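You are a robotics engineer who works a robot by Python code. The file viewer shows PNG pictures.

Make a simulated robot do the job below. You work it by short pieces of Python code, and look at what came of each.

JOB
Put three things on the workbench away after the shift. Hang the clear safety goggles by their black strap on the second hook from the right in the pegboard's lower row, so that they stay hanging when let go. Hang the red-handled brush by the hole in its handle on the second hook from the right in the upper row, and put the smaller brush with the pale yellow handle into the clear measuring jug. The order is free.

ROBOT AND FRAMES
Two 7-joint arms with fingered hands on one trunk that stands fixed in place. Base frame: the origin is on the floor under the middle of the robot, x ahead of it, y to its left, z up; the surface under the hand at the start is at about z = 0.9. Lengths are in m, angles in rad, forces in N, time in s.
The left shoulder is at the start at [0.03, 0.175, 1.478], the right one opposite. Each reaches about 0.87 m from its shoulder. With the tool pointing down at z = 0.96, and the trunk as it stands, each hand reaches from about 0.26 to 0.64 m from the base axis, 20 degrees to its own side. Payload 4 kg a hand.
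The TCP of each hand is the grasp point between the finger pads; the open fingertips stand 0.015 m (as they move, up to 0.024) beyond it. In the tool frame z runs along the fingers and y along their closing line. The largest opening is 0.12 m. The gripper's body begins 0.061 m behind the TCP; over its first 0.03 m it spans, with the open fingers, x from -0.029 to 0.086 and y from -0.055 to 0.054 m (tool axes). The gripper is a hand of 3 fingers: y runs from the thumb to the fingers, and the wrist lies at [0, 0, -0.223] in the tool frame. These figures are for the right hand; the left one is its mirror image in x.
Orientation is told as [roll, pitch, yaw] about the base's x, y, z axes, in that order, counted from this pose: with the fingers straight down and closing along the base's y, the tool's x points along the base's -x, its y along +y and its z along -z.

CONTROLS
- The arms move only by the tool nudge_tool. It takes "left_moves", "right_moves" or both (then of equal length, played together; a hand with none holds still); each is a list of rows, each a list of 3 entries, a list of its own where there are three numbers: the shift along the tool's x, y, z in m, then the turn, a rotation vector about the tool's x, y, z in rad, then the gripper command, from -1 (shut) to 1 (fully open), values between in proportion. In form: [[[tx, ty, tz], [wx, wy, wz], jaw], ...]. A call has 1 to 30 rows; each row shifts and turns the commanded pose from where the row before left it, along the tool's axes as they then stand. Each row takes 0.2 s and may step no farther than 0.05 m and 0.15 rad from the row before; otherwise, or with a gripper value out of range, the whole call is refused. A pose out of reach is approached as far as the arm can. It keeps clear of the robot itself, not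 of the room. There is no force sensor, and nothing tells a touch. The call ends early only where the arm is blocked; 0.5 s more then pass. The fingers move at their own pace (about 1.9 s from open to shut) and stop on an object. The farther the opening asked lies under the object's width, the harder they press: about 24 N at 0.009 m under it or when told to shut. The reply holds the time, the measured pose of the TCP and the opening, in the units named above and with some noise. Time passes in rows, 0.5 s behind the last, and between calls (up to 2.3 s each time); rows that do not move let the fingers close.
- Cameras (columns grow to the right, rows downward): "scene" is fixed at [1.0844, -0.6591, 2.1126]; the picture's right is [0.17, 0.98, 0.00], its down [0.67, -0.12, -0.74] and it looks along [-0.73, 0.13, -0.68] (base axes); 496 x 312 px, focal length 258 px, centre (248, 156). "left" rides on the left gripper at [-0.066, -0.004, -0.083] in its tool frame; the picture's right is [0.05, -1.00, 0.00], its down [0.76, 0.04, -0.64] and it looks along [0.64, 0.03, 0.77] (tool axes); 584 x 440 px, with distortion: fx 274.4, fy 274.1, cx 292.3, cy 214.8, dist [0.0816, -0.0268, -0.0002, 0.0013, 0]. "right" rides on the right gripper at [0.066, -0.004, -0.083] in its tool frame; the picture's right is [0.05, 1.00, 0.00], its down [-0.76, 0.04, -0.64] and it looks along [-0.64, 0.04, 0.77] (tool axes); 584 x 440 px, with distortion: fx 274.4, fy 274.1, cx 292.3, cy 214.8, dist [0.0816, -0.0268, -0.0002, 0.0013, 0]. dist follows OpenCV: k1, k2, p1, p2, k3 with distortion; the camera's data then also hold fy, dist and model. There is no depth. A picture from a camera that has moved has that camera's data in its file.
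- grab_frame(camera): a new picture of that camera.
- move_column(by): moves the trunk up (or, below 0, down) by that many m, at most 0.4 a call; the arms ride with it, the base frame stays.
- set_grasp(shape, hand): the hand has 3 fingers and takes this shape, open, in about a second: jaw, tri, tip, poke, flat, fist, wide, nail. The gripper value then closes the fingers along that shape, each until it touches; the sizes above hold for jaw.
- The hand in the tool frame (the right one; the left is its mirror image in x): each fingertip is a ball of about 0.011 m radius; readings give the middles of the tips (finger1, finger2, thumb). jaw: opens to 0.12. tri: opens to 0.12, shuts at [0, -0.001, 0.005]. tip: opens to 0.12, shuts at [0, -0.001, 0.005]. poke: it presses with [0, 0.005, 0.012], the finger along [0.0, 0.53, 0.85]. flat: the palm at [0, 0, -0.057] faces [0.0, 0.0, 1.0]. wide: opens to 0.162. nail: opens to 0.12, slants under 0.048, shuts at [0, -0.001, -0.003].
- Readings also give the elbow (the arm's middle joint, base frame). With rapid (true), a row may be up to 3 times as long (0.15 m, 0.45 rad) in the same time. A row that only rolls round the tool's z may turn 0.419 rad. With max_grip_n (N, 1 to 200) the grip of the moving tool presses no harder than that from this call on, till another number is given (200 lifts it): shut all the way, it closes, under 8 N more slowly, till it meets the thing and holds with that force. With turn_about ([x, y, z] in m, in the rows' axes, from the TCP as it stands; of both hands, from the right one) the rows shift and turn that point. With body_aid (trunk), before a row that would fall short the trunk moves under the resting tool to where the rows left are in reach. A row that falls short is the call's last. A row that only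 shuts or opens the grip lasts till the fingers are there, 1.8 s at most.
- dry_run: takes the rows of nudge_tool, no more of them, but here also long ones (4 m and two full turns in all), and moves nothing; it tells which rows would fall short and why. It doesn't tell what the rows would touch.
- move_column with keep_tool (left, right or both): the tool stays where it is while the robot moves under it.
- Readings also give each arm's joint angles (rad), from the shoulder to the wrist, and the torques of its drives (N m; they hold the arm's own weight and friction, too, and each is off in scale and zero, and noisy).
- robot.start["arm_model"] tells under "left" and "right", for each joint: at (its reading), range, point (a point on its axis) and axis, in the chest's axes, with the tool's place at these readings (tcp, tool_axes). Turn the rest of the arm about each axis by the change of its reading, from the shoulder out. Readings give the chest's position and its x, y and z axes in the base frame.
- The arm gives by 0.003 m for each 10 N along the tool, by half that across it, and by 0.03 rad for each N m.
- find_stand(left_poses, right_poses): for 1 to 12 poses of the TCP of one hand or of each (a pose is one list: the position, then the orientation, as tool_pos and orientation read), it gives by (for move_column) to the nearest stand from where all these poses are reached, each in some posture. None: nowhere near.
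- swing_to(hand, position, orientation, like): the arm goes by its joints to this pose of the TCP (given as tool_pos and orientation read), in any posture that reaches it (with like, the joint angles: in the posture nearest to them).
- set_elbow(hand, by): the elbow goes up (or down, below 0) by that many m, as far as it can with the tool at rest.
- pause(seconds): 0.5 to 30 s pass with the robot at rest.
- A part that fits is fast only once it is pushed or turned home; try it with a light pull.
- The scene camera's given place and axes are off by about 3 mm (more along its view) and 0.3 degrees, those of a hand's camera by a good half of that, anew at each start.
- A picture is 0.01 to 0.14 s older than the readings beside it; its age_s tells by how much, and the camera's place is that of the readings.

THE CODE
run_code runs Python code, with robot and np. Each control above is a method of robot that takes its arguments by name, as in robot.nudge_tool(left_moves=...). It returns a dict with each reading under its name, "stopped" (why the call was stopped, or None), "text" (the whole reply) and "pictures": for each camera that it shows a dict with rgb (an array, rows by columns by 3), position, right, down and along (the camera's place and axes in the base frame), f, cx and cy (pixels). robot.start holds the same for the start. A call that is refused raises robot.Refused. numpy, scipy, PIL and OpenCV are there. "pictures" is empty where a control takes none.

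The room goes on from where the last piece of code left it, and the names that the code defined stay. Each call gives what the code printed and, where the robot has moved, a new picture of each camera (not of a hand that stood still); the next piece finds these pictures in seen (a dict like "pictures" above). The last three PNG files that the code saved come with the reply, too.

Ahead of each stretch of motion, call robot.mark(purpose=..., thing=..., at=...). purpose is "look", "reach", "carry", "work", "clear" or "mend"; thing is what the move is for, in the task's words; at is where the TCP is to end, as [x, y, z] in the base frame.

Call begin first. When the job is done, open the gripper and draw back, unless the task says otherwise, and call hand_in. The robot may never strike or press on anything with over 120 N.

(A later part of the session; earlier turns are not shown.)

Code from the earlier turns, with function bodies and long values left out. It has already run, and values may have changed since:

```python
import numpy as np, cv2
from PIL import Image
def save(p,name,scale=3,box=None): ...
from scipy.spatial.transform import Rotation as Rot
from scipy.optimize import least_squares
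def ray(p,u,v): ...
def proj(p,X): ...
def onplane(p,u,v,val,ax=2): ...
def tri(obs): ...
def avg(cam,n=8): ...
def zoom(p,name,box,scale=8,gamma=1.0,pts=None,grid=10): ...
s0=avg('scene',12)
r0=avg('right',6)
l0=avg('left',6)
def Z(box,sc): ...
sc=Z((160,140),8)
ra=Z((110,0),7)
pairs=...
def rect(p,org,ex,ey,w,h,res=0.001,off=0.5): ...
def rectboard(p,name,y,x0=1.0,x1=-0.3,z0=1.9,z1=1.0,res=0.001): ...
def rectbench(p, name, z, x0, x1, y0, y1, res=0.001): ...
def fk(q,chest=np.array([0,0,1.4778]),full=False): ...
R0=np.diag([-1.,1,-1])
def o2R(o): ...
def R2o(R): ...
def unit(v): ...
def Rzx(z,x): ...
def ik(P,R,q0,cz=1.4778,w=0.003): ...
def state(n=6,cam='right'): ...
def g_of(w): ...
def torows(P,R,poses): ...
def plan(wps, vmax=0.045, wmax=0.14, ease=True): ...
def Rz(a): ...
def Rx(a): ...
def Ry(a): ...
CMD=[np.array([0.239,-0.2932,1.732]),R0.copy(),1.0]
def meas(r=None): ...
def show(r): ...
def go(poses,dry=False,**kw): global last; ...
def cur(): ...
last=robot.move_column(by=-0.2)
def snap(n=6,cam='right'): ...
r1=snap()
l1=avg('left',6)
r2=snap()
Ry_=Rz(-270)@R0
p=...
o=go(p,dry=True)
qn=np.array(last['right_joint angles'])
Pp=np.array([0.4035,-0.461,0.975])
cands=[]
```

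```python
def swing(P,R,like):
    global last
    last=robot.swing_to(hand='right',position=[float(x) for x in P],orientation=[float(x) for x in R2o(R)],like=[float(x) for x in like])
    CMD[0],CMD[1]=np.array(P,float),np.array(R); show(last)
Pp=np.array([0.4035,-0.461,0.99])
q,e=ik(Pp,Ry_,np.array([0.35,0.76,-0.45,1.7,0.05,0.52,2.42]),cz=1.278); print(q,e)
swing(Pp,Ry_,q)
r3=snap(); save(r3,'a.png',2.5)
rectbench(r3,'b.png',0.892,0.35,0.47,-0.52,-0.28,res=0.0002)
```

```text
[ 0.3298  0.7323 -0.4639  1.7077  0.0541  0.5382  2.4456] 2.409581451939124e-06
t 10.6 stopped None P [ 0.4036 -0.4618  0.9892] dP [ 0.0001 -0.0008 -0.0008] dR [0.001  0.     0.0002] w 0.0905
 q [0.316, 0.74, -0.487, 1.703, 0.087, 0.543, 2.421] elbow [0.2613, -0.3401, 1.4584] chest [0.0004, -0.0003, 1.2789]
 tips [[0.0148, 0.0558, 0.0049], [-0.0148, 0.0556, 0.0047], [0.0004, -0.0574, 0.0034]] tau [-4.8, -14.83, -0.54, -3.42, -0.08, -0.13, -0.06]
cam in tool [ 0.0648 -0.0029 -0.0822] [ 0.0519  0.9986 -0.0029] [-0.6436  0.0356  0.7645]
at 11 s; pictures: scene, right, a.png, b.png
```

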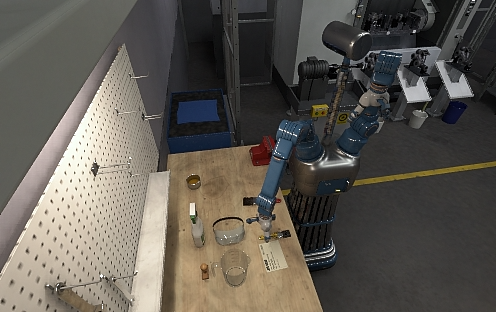

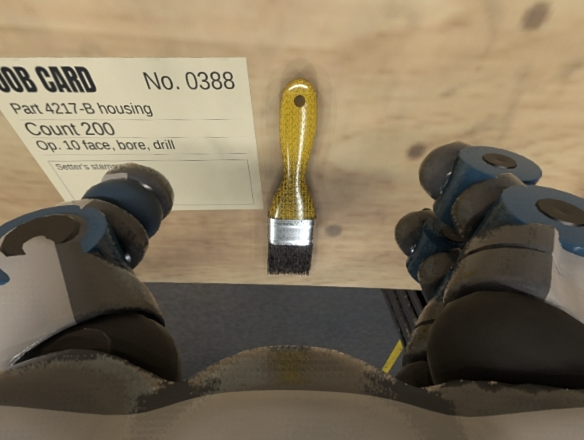

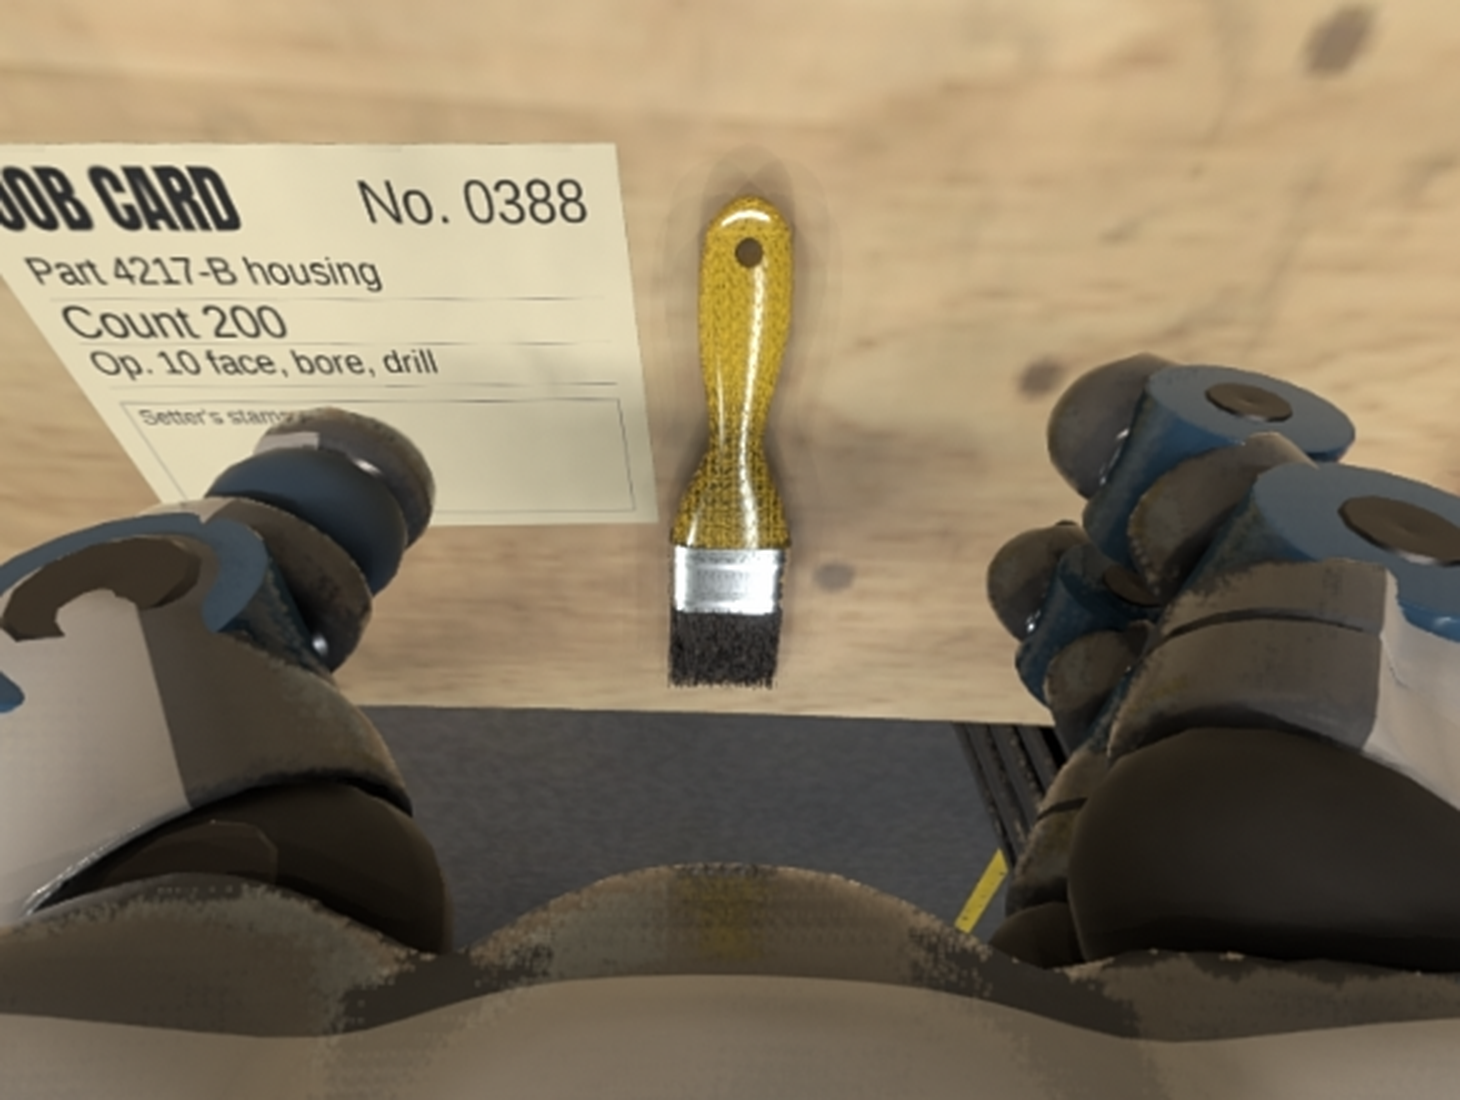

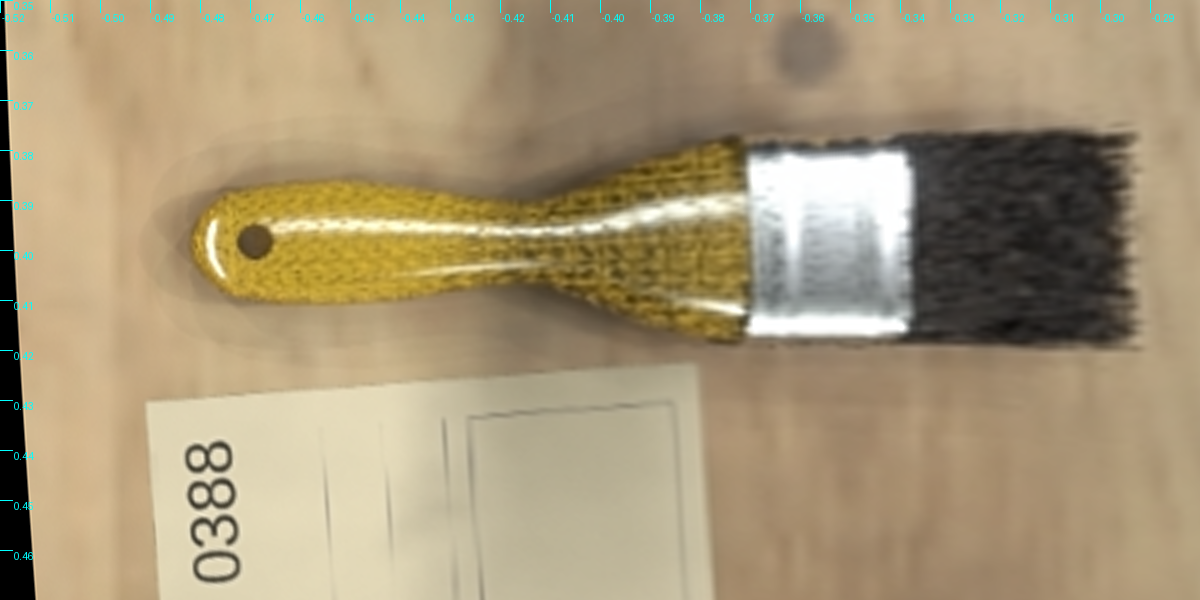

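```python
views={'s0':s0,'r0':r0,'r1':r1,'r2':r2,'r3':r3,'l0':l0,'l1':l1}
for k in ('r1','r2','r3'):
    p=views[k];P,R,_=p['cmd']; print(k,R.T@(p['position']-P),R.T@p['right'],R.T@p['along'])
ims=[rectbench(views[k],None,0.9,0.0,0.7,-0.9,-0.25,res=0.001) for k in ('s0','r0','r1','r2','r3','l1')]
def mosaic(ims,nc,name):
    w=max(i.width for i in ims);h_=max(i.height for i in ims);nr=(len(ims)+nc-1)//nc
    M=Image.new('RGB',(w*nc,h_*nr))
    for i,im in enumerate(ims): M.paste(im,((i%nc)*w,(i//nc)*h_))
    M.save(name)
mosaic(ims,3,'a.png')
```

```text
r1 [ 0.0658 -0.0023 -0.0831] [0.0539 0.9985 0.0005] [-0.6422  0.0342  0.7657]
r2 [ 0.0665 -0.0044 -0.0826] [ 0.0552  0.9984 -0.0046] [-0.6445  0.0392  0.7637]
r3 [ 0.0657 -0.003  -0.0813] [ 0.0521  0.9986 -0.0028] [-0.6444  0.0357  0.7639]
at 11 s; pictures: a.png
```

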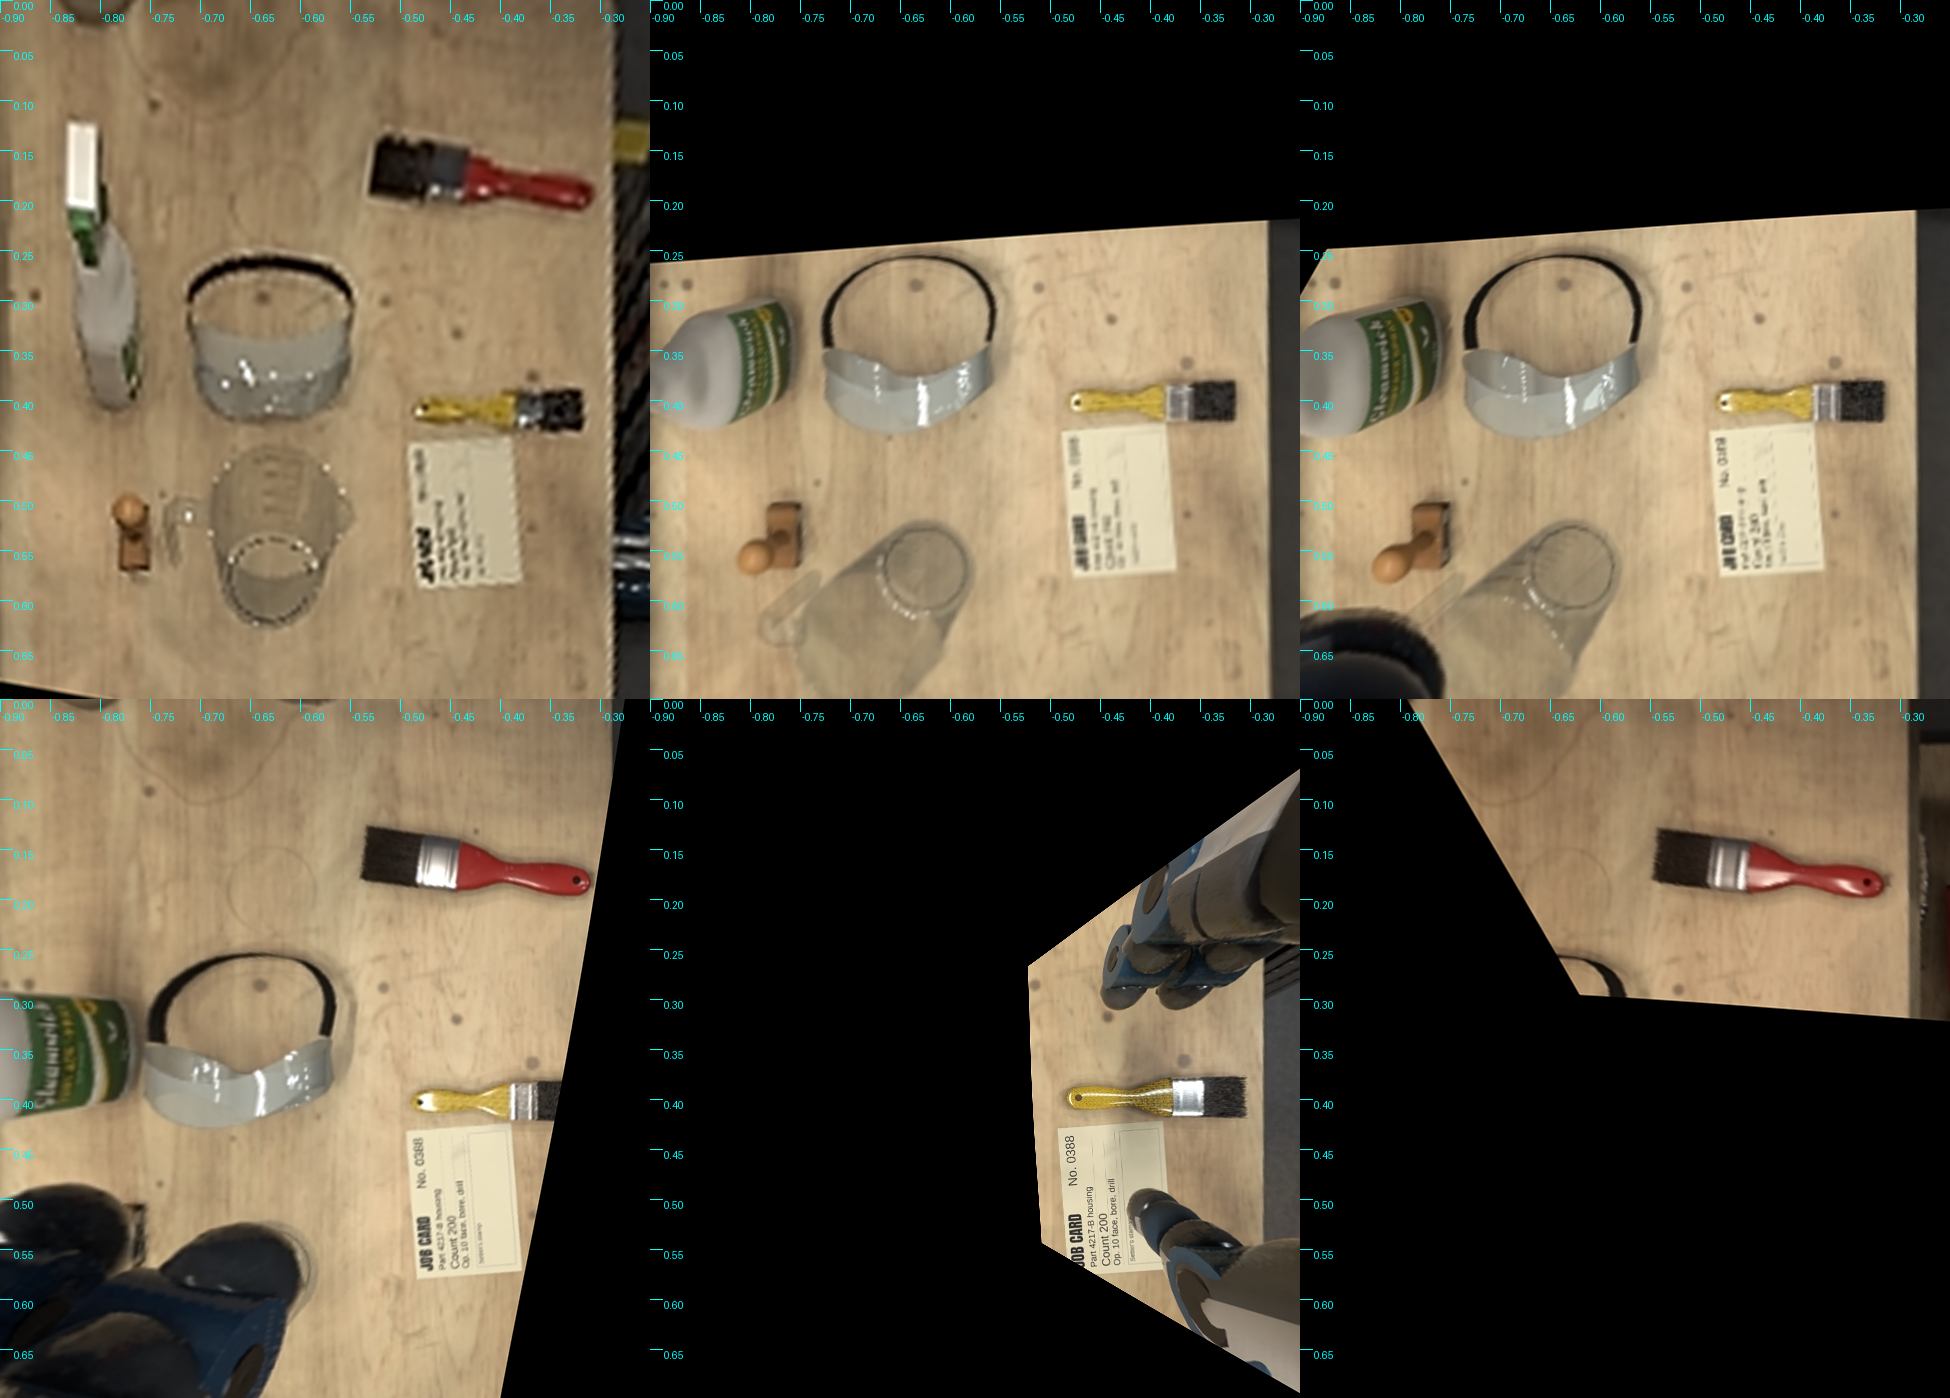

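```python
ZB=0.900
def patch(p,c,half,res,z=ZB):
    a=rect(p,[c[0]-half,c[1]-half,z],[0,1,0],[1,0,0],2*half+1e-9,2*half+1e-9,res)
    return a.astype(np.float32).mean(2)
def match(pref,p,c,half=0.012,srch=0.018,res=0.0005,guess=(0,0)):
    c2=np.array(c[:2])+guess
    T=patch(pref,c,half,res); I=patch(p,c2,half+srch,res)
    if T.min()<1 : return None
    px=lambda q:np.linalg.norm(q['position']-np.r_[c[:2],ZB])/q['f']/res
    a,b=px(pref),px(p)
    sa=np.sqrt(max(b*b-a*a,0))*.5+.5; sb=np.sqrt(max(a*a-b*b,0))*.5+.5
    T=cv2.GaussianBlur(T,(0,0),sa);I=cv2.GaussianBlur(I,(0,0),sb)
    M=cv2.matchTemplate(I,T,cv2.TM_CCOEFF_NORMED); j,i=np.unravel_index(M.argmax(),M.shape)
    if i in(0,M.shape[1]-1) or j in (0,M.shape[0]-1): return None
    f=lambda a,b,c:0.5*(a-c)/(a-2*b+c)
    dy=(i+f(*M[j,i-1:i+2]))*res-srch; dx=(j+f(*M[j-1:j+2,i]))*res-srch
    return proj(p,[c2[0]+dx,c2[1]+dy,ZB]),M.max(),(dx+guess[0],dy+guess[1])
marks=[('r2',(0.286,-0.639)),('r2',(0.288,-0.516)),('r2',(0.320,-0.443)),('r2',(0.363,-0.367)),('r2',(0.432,-0.493)),('r2',(0.425,-0.389)),('r2',(0.578,-0.483)),('r2',(0.572,-0.378)),
 ('r2',(0.091,-0.750)),('r2',(0.285,-0.871)),('r2',(0.484,-0.740)),('r2',(0.132,-0.424)),('r2',(0.450,-0.480)),('r2',(0.530,-0.474)),('r2',(0.505,-0.44)),('r0',(0.518,-0.366)),('r0',(0.642,-0.313))]
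OBS=[] # (view, pointid, uv)
for n,(ref,c) in enumerate(marks):
    OBS.append((ref,n,proj(views[ref],[c[0],c[1],ZB]))); s=''
    for k,p in views.items():
        if k==ref: continue
        g=(0.012,0) if k=='s0' else (0,0)
        m=match(views[ref],p,c,srch=0.009,guess=g)
        if m and m[1]>0.85: OBS.append((k,n,m[0])); s+=' %s(%.1f,%.1f|%.2f)'%(k,m[2][0]*1e3,m[2][1]*1e3,m[1])
    print(n,c,s)
```

```text
0 (0.286, -0.639)  s0(12.3,3.1|0.97) r0(-0.9,6.2|0.98) r1(-1.9,4.1|0.99)
1 (0.288, -0.516)  s0(13.0,1.7|0.98) r0(-0.8,5.2|0.99) r1(-1.5,3.2|1.00) l1(1.2,-5.1|0.95)
2 (0.32, -0.443)  s0(13.3,0.8|0.99) r0(-1.0,4.8|0.99) r1(-1.6,2.9|1.00)
3 (0.363, -0.367)  s0(11.4,0.3|0.94) r0(-1.2,4.5|0.99) r1(-1.4,2.6|1.00) r3(-2.7,0.8|0.88)
4 (0.432, -0.493)  s0(10.9,1.1|0.92) r0(-1.2,5.1|0.94) r1(-1.6,2.7|0.93) r3(-2.4,1.5|0.98)
5 (0.425, -0.389)  r0(-0.8,5.5|0.87) r1(-1.5,3.5|0.93)
6 (0.578, -0.483)  s0(8.4,0.1|0.93) r0(-2.3,5.0|0.98) r1(-2.5,2.8|0.98)
7 (0.572, -0.378) 
8 (0.091, -0.75)  s0(13.6,5.0|0.96) l0(3.3,-0.7|0.99)
9 (0.285, -0.871) 
10 (0.484, -0.74)  r0(-2.1,7.3|0.96) r1(-3.2,4.9|0.98)
11 (0.132, -0.424)  s0(14.0,-6.1|0.86) l0(3.2,-1.5|0.98) l1(1.5,-4.7|0.96)
12 (0.45, -0.48)  s0(12.8,1.4|0.93) r0(-1.4,5.5|0.98) r1(-1.9,3.0|0.91) r3(-2.6,1.6|0.96)
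13 (0.53, -0.474)  s0(10.8,0.2|0.89) r0(2.1,5.6|0.97) r1(-0.3,2.8|0.96) r3(-2.5,1.4|0.98)
14 (0.505, -0.44)  s0(10.4,-0.0|0.93) r0(-1.6,5.1|0.96) r1(-2.4,2.7|0.92) r3(-2.3,1.6|0.90)
15 (0.518, -0.366)  s0(13.4,-6.2|0.89) r1(-0.3,-2.1|0.99)
16 (0.642, -0.313)  s0(12.2,-6.6|0.96) r1(-0.3,-2.6|0.99)
at 11 s; pictures: none, as the robot has not moved
```

```python
def camR(p): 
    return Rot.from_matrix(np.stack([p['right'],p['down'],p['along']],1)).as_matrix()
def adj(p,d):
    C=camR(p);q=dict(p);q['position']=p['position']+C@d[:3];C2=C@Rot.from_rotvec(d[3:6]).as_matrix()
    q['right'],q['down'],q['along']=C2.T;return q
def BA(views,OBS,X0,planar,sig=0.25):
    vk=list(views);ids=sorted({o[1] for o in OBS});ix={n:i for i,n in enumerate(ids)}
    mount={'s':0,'r':1,'l':2}
    def unpack(x):
        M=x[:18].reshape(3,6);V=x[18:18+6*len(vk)].reshape(-1,6);X=x[18+6*len(vk):-1].reshape(-1,3);return M,V,X,x[-1]
    def cams(x):
        M,V,X,zb=unpack(x);return {k:adj(views[k],M[mount[k[0]]]+V[i]) for i,k in enumerate(vk)}
    byv={k:[o for o in OBS if o[0]==k] for k in vk}
    def f(x):
        M,V,X,zb=unpack(x);C=cams(x);r=[]
        for k in vk:
            if byv[k]:
                e=(np.atleast_2d(proj(C[k],X[[ix[o[1]] for o in byv[k]]]))-np.array([o[2] for o in byv[k]])).ravel()/sig
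                r.append(np.sign(e)*np.sqrt(2*4*(np.sqrt(1+e*e/4)-1)))
        r.append(M[0]/[.003,.003,.005,.006,.006,.006]);r.append((M[1:]/[.002,.002,.002,.003,.003,.003]).ravel())
        for i,k in enumerate(vk): r.append(V[i]/([1e-5]*6 if k[0]=='s' else [.0007]*3+[.0015]*3))
        r.append(np.array([(X[ix[n],2]-zb)/1e-4 for n in ids if n in planar]));r.append([(zb-0.9)/0.003])
        return np.concatenate(r)
    x0=np.r_[np.zeros(18+6*len(vk)),np.array([X0[n] for n in ids]).ravel(),0.9]
    s=least_squares(f,x0,x_scale=0.001);M,V,X,zb=unpack(s.x)
    print('cost',s.cost,'n',len(OBS),'zb',zb);print(M*1e3)
    return M,cams(s.x),{n:X[ix[n]] for n in ids},zb
OBS=[o for o in OBS if not (o[1]==11 and o[0]=='s0') and not(o[1]==13 and o[0] in('r0','r1'))]
X0={n:np.array([c[0],c[1],ZB]) for n,(_,c) in enumerate(marks)}
MNT,C,XP,zb=BA(views,OBS,X0,set(X0))
print([ (k,np.round(np.sqrt(np.mean([(proj(C[k],XP[o[1]])-o[2])**2 for o in OBS if o[0]==k])),2)) for k in views])
print(np.linalg.norm(XP[4]-XP[5]))
zoom(r3,'a.png',(270,70,330,130),12)
zoom(r2,'b.png',(330,70,380,120),14)
rectbench(C['r3'],'c.png',0.906,0.35,0.47,-0.52,-0.28,res=0.0002)
print([robot.grab_frame(camera='right')['pictures']['right']['along'] for i in range(3)])
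```

```text
cost 12.067099113114308 n 60 zb 0.9005982981935136
[[ 0.0078 -1.5747 -0.017   7.1031 -2.8066 -3.6815]
 [-0.5388 -0.247   0.3326  0.1848 -2.1013 -0.3841]
 [-1.5087  0.5031  0.9019 -2.2084 -2.2353 -0.4772]]
[('s0', np.float64(0.12)), ('r0', np.float64(0.06)), ('r1', np.float64(0.09)), ('r2', np.float64(0.08)), ('r3', np.float64(0.1)), ('l0', np.float64(0.04)), ('l1', np.float64(0.06))]
0.10394026211271228
[array([-0.0357,  0.6444, -0.7639]), array([-0.0357,  0.6444, -0.7639]), array([-0.0357,  0.6444, -0.7639])]
at 11 s; pictures: a.png, b.png, c.png
```

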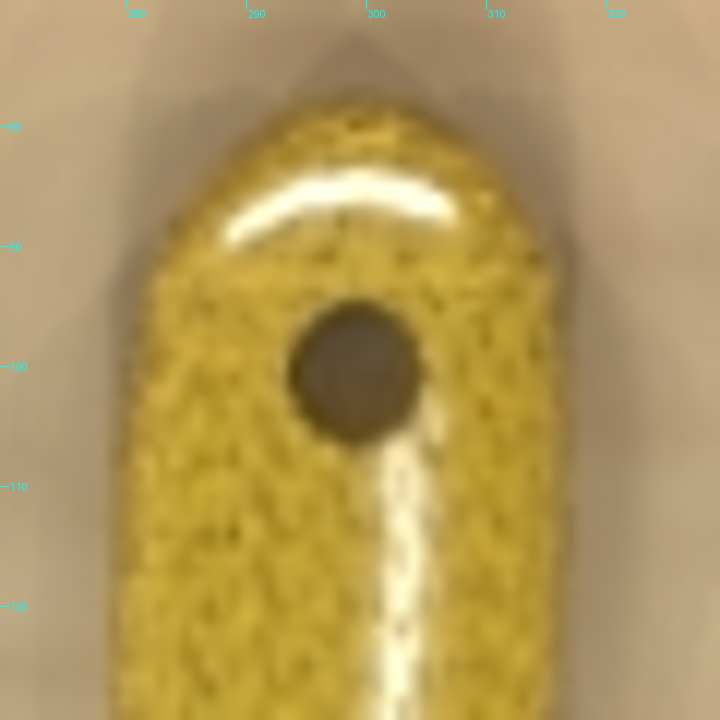

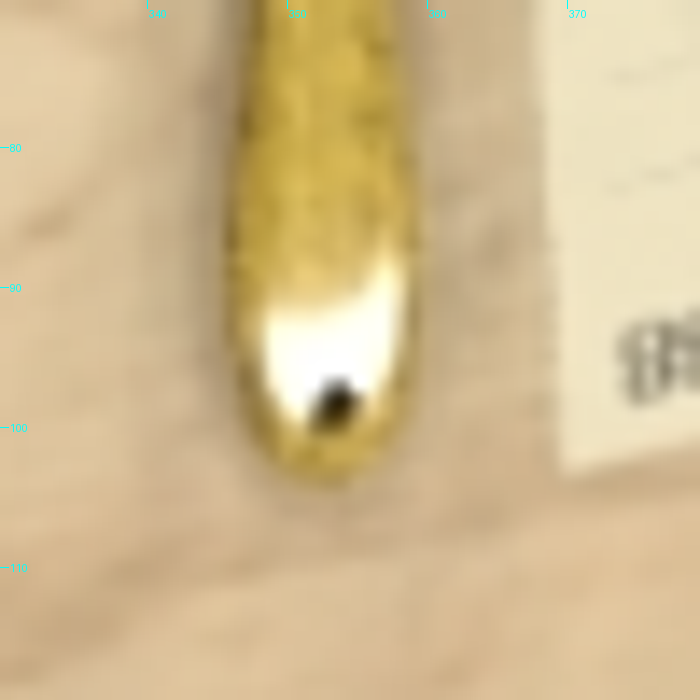

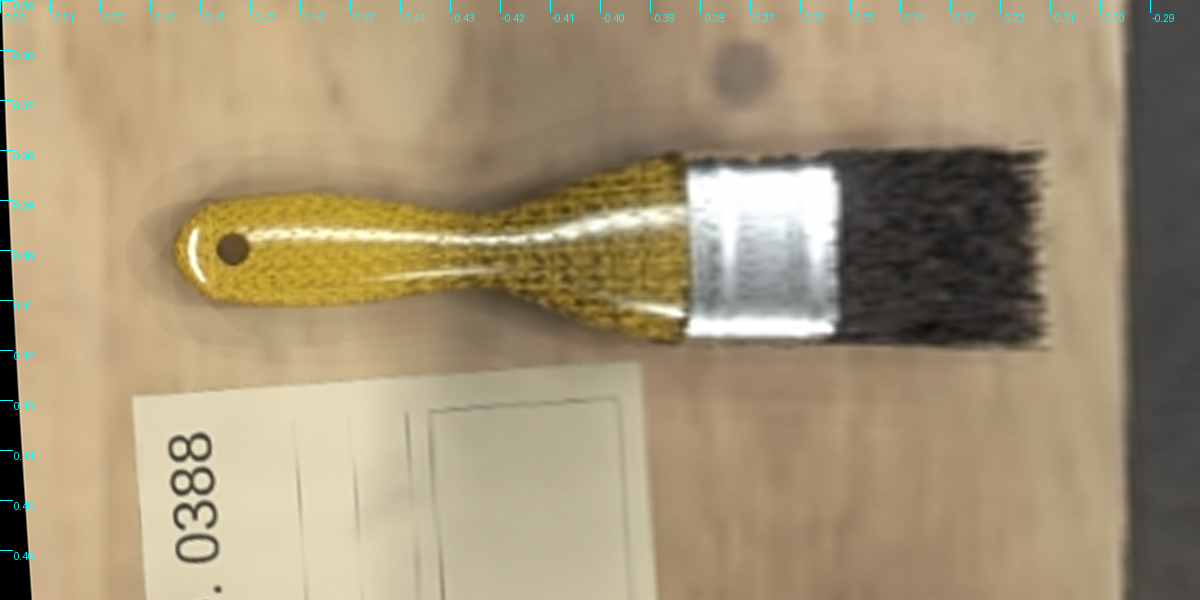

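```python
print('yhole',tri([(C['r3'],*Z((270,70),12)(355,372)),(C['r2'],*Z((330,70),14)(335,405)),(C['r0'],*ra(833,524))]))
nm={id(s0):'s0',id(r0):'r0',id(l0):'l0'}
for k in ('jugbase','jugtop','stamp','strapL','strapR','rtip'):
    print(k,*tri([(C[nm[id(p)]],u,v) for p,u,v in pairs[k]]))
print('spray top',tri([(C['s0'],*sc(261,604)),(C['r0'],*Z((0,60),4)(250,122))]))
def circ(c,r,n=60):
    a=np.linspace(0,2*np.pi,n,endpoint=False);return np.array(c)+r*np.stack([np.cos(a),np.sin(a),0*a],1)
JT=np.array([0.568,-0.630,1.036]);JB=np.array([0.568,-0.630,0.902])
pts=np.r_[circ(JT,0.056),circ(JB,0.046)]
a=zoom(s0,None,(205,240,260,295),12,pts=proj(C['s0'],pts)-.5)
b=zoom(r0,None,(140,105,205,170),10,pts=proj(C['r0'],pts)-.5)
c=zoom(r1,None,(115,130,195,210),8,pts=proj(C['r1'],pts)-.5)
mosaic([a,b,c],3,'a.png')
```

```text
yhole (array([ 0.4   , -0.4748,  0.9101]), [array([ 0.14, -0.02]), array([-0.08, -0.11]), array([-0.05,  0.08])])
jugbase [ 0.5684 -0.629   0.8977] [array([-0.17, -0.06]), array([0.26, 0.1 ])]
jugtop [ 0.5668 -0.6267  1.0343] [array([0.17, 0.06]), array([-0.27, -0.09])]
stamp [ 0.5295 -0.7641  0.964 ] [array([-0.05, -0.02]), array([0.1 , 0.03])]
strapL [ 0.3328 -0.7026  0.9634] [array([1.06, 0.49]), array([-2.67, -1.22])]
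strapR [ 0.3326 -0.5533  0.9422] [array([0.08, 0.03]), array([-0.17, -0.09])]
rtip [ 0.1839 -0.3074  0.9054] [array([-0.07, -0.06]), array([-0.12, -0.16])]
spray top (array([ 0.3931, -0.7842,  1.1673]), [array([0.13, 0.08]), array([-0.42, -0.13])])
at 11 s; pictures: a.png
```

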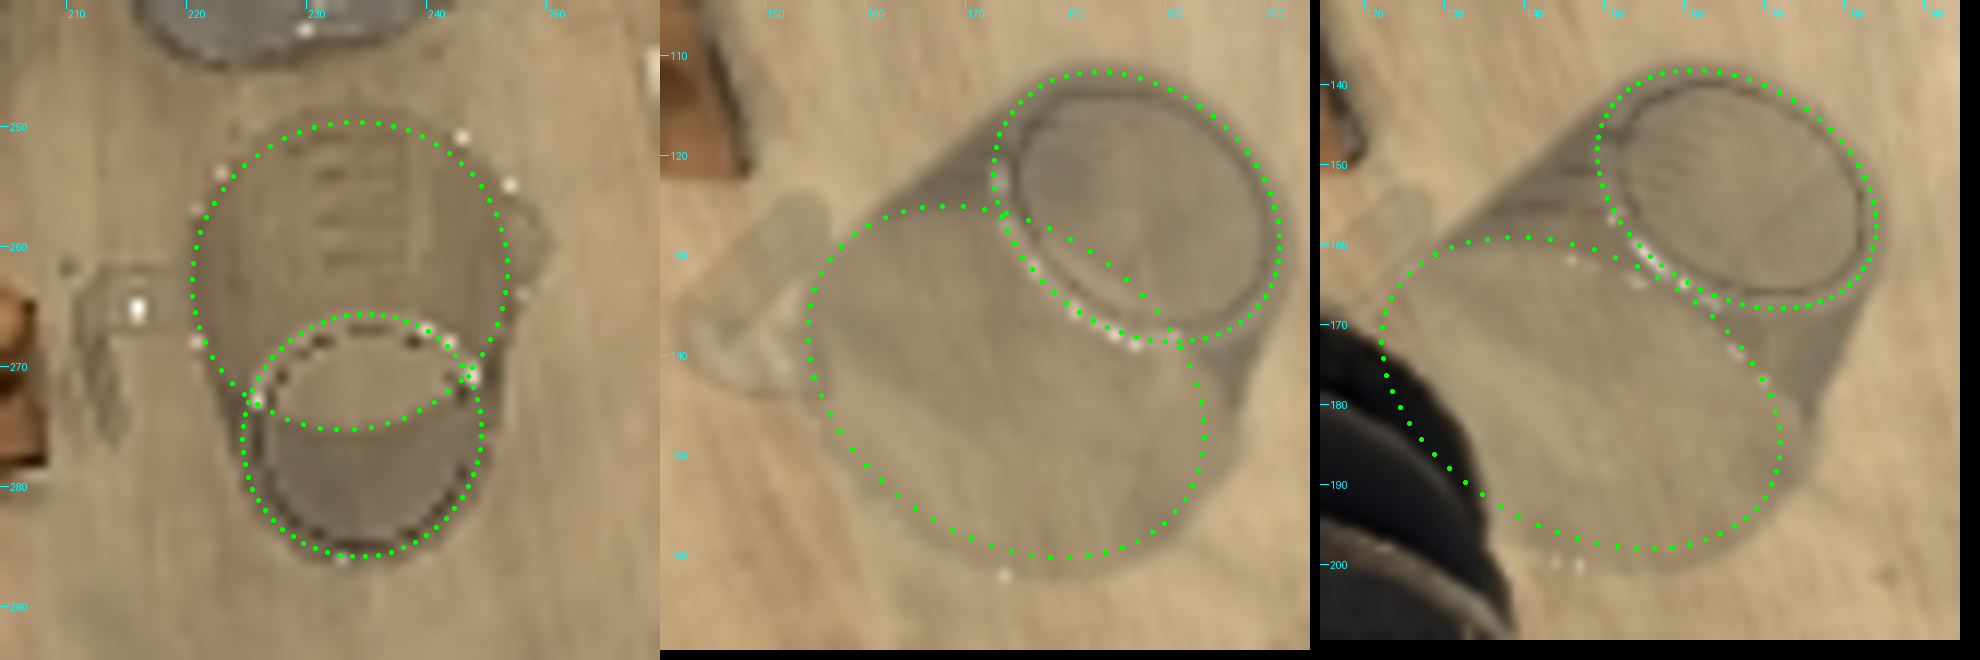

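```python
g=g_of(0.034)
Pg=np.array([0.400,-0.461,0.932])
p=[(CMD[0]+(Pg-CMD[0])*s,Ry_,gg) for s,gg in zip((.15,.35,.55,.75,.9,1),(g,g,g,g,g,g))]
go(p); r4=snap(); save(r4,'a.png',2.5)
```

```text
6 rows
t 12.3 stopped None P [ 0.4011 -0.4606  0.9324] dP [0.0011 0.0004 0.0004] dR [0.002  0.001  0.0022] w 0.0335
 q [0.387, 0.867, -0.442, 1.665, 0.129, 0.447, 2.381] elbow [0.2779, -0.3513, 1.415] chest [0.0005, -0.0003, 1.2789]
 tips [[0.0152, 0.0254, -0.0036], [-0.0145, 0.0258, -0.0044], [-0.0003, -0.0275, -0.0057]] tau [-4.7, -15.79, -0.75, -2.83, -0.04, -0.08, 0.0]
cam in tool [ 0.0664 -0.0028 -0.0815] [0.0523 0.9987 0.0005] [-0.6418  0.0332  0.7661]
at 12 s; pictures: scene, right, a.png
```

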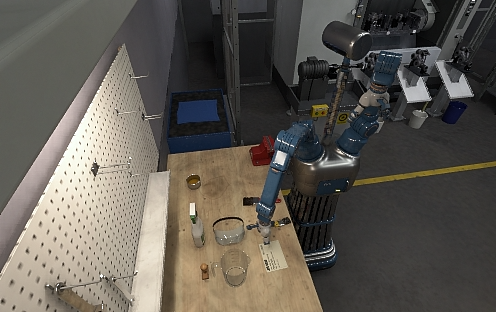

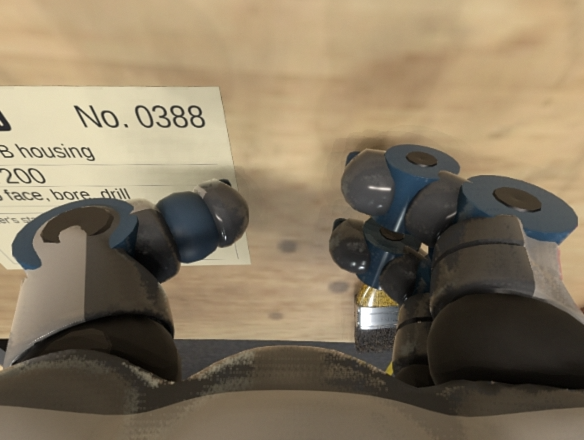

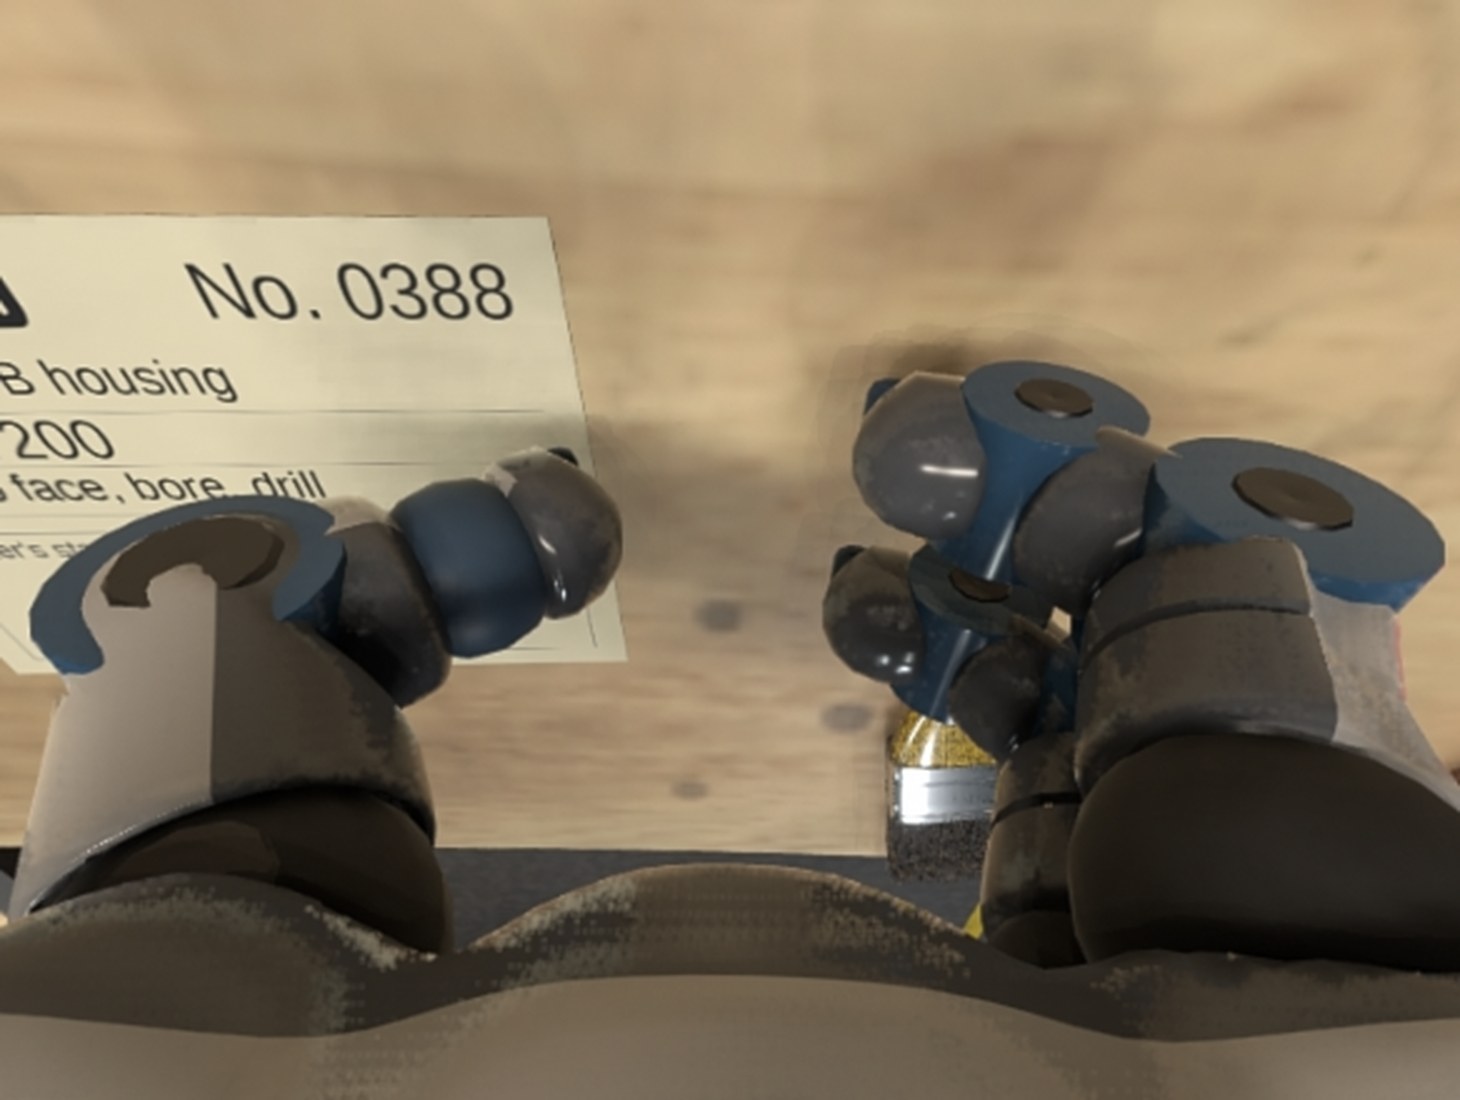

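```python
def fix(p,cam): return adj(p,MNT['srl'.index(cam[0])])
s1=fix(avg('scene',10),'s'); r4b=fix(snap(),'r'); l4=fix(avg('left',6),'l')
a=rectbench(s1,None,0.905,0.05,0.7,-0.9,-0.2,res=0.001); b=rectbench(C['s0'],None,0.905,0.05,0.7,-0.9,-0.2,res=0.001)
mosaic([a,b],2,'a.png')
rectbench(r4b,'b.png',0.906,0.25,0.47,-0.52,-0.22,res=0.00025)
save(l4,'c.png',2)
```

```text
cam in tool [ 0.0664 -0.0028 -0.0815] [0.0523 0.9987 0.0005] [-0.6418  0.0332  0.7661]
at 12 s; pictures: a.png, b.png, c.png
```

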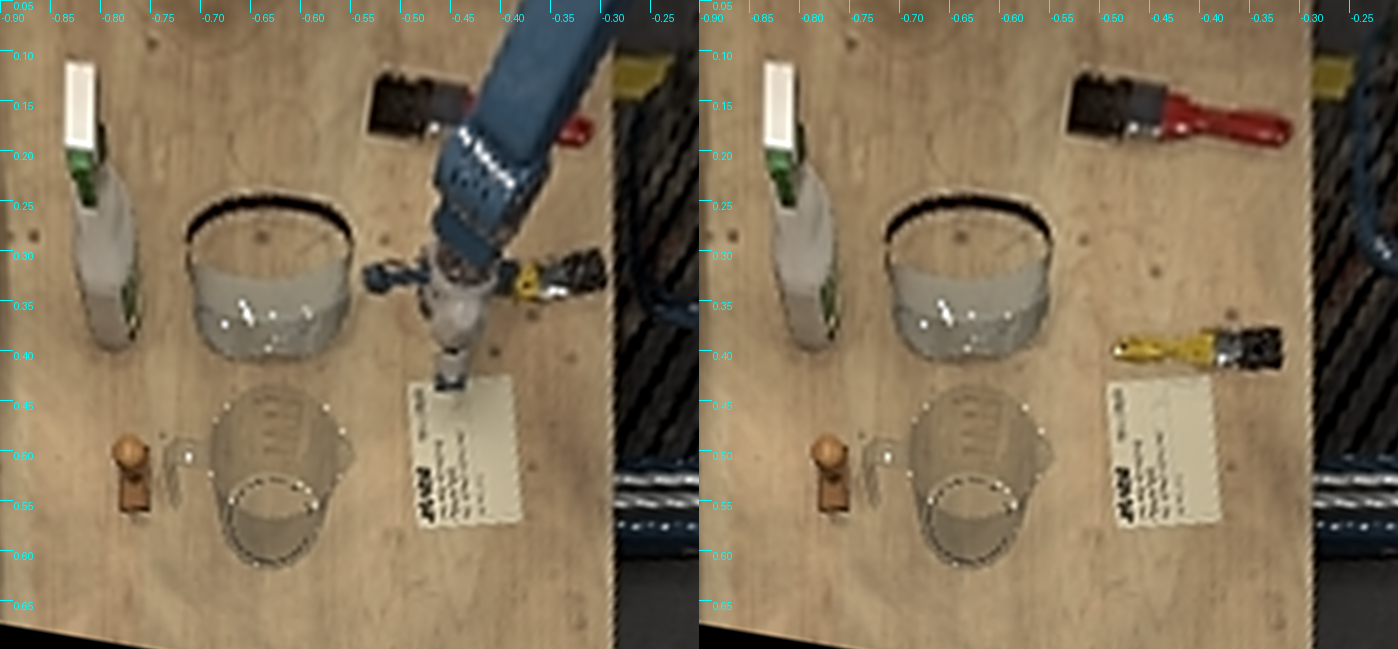

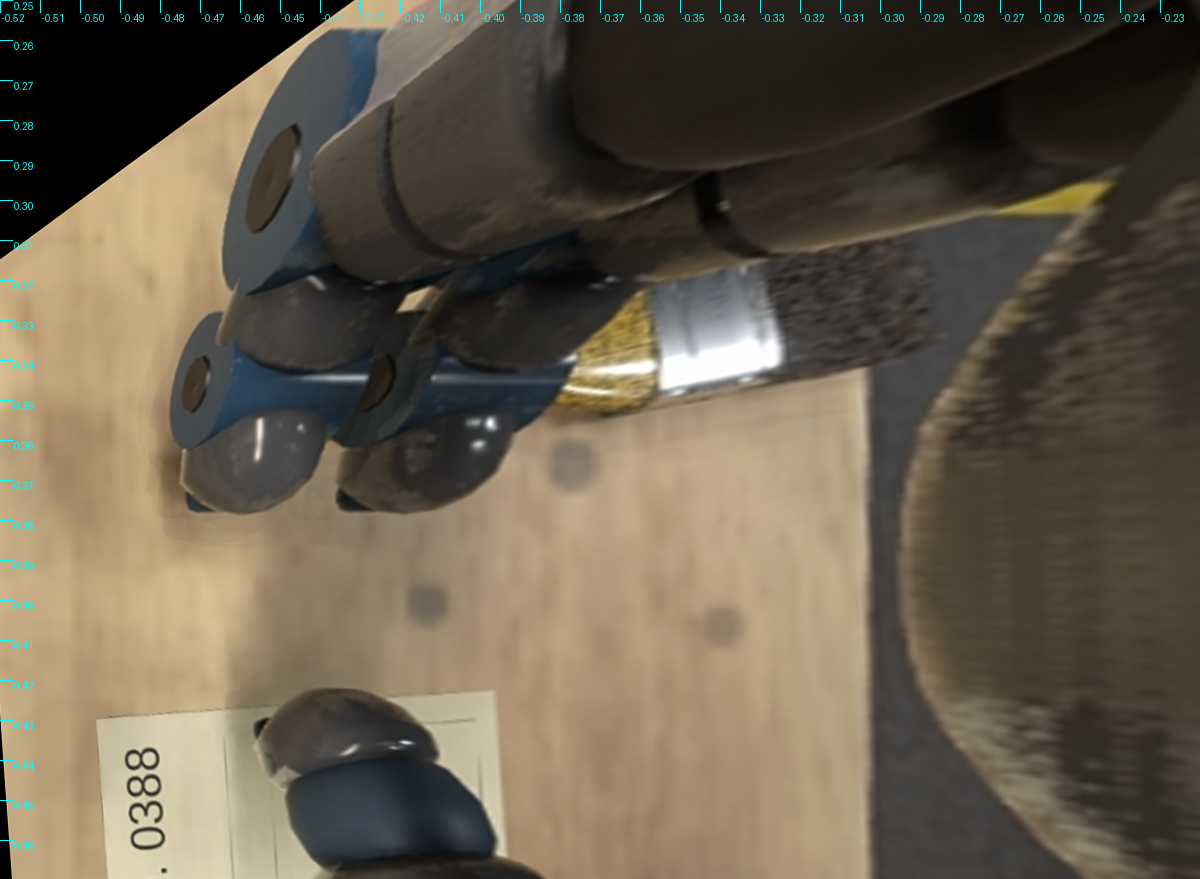

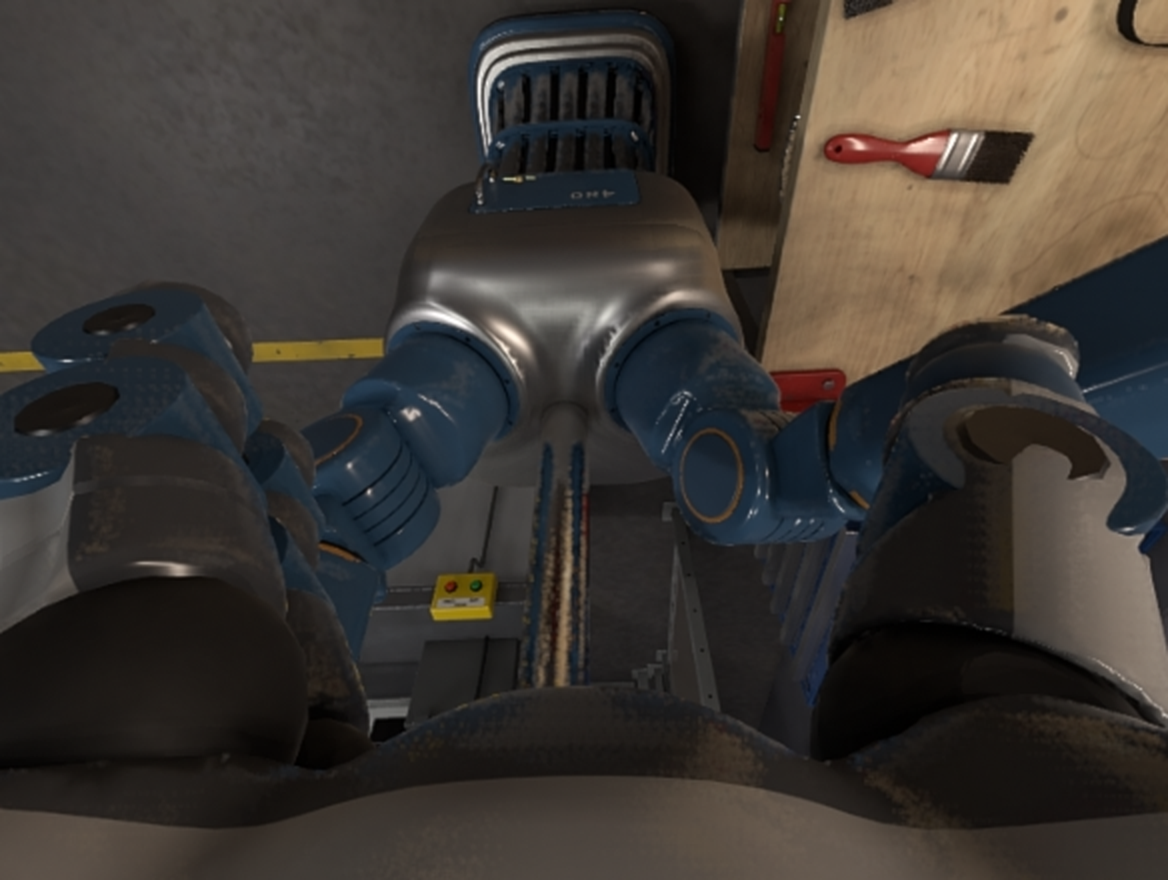

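```python
robot.mark(purpose='mend',thing='smaller brush with the pale yellow handle',at=[0.342,-0.434,0.908])
Ry2=Rz(9.5)@Ry_
go(plan([cur(),(np.array([0.371,-0.447,0.941]),Rz(5)@Ry_,g),(np.array([0.3424,-0.4344,0.932]),Ry2,g)],vmax=0.022))
r5=snap(); save(r5,'a.png',2.5)
rectbench(fix(r5,'r'),'b.png',0.906,0.29,0.40,-0.49,-0.27,res=0.0002)
```

```text
5 rows
t 13.7 stopped None P [ 0.3432 -0.4338  0.9303] dP [ 0.0008  0.0006 -0.0017] dR [-0.003  -0.0005 -0.0006] w 0.0338
 q [0.414, 0.768, -0.417, 1.93, 0.066, 0.258, 2.225] elbow [0.2536, -0.3597, 1.4433] chest [0.0004, -0.0003, 1.2789]
 tips [[0.0153, 0.0272, -0.0024], [-0.015, 0.0286, -0.0027], [0.0002, -0.0289, -0.0041]] tau [-4.27, -13.79, -0.43, -2.33, -0.01, 0.05, -0.01]
cam in tool [ 0.0669 -0.003  -0.084 ] [0.0536 0.9986 0.0018] [-0.6426  0.0332  0.7656]
at 14 s; pictures: scene, right, a.png, b.png
```

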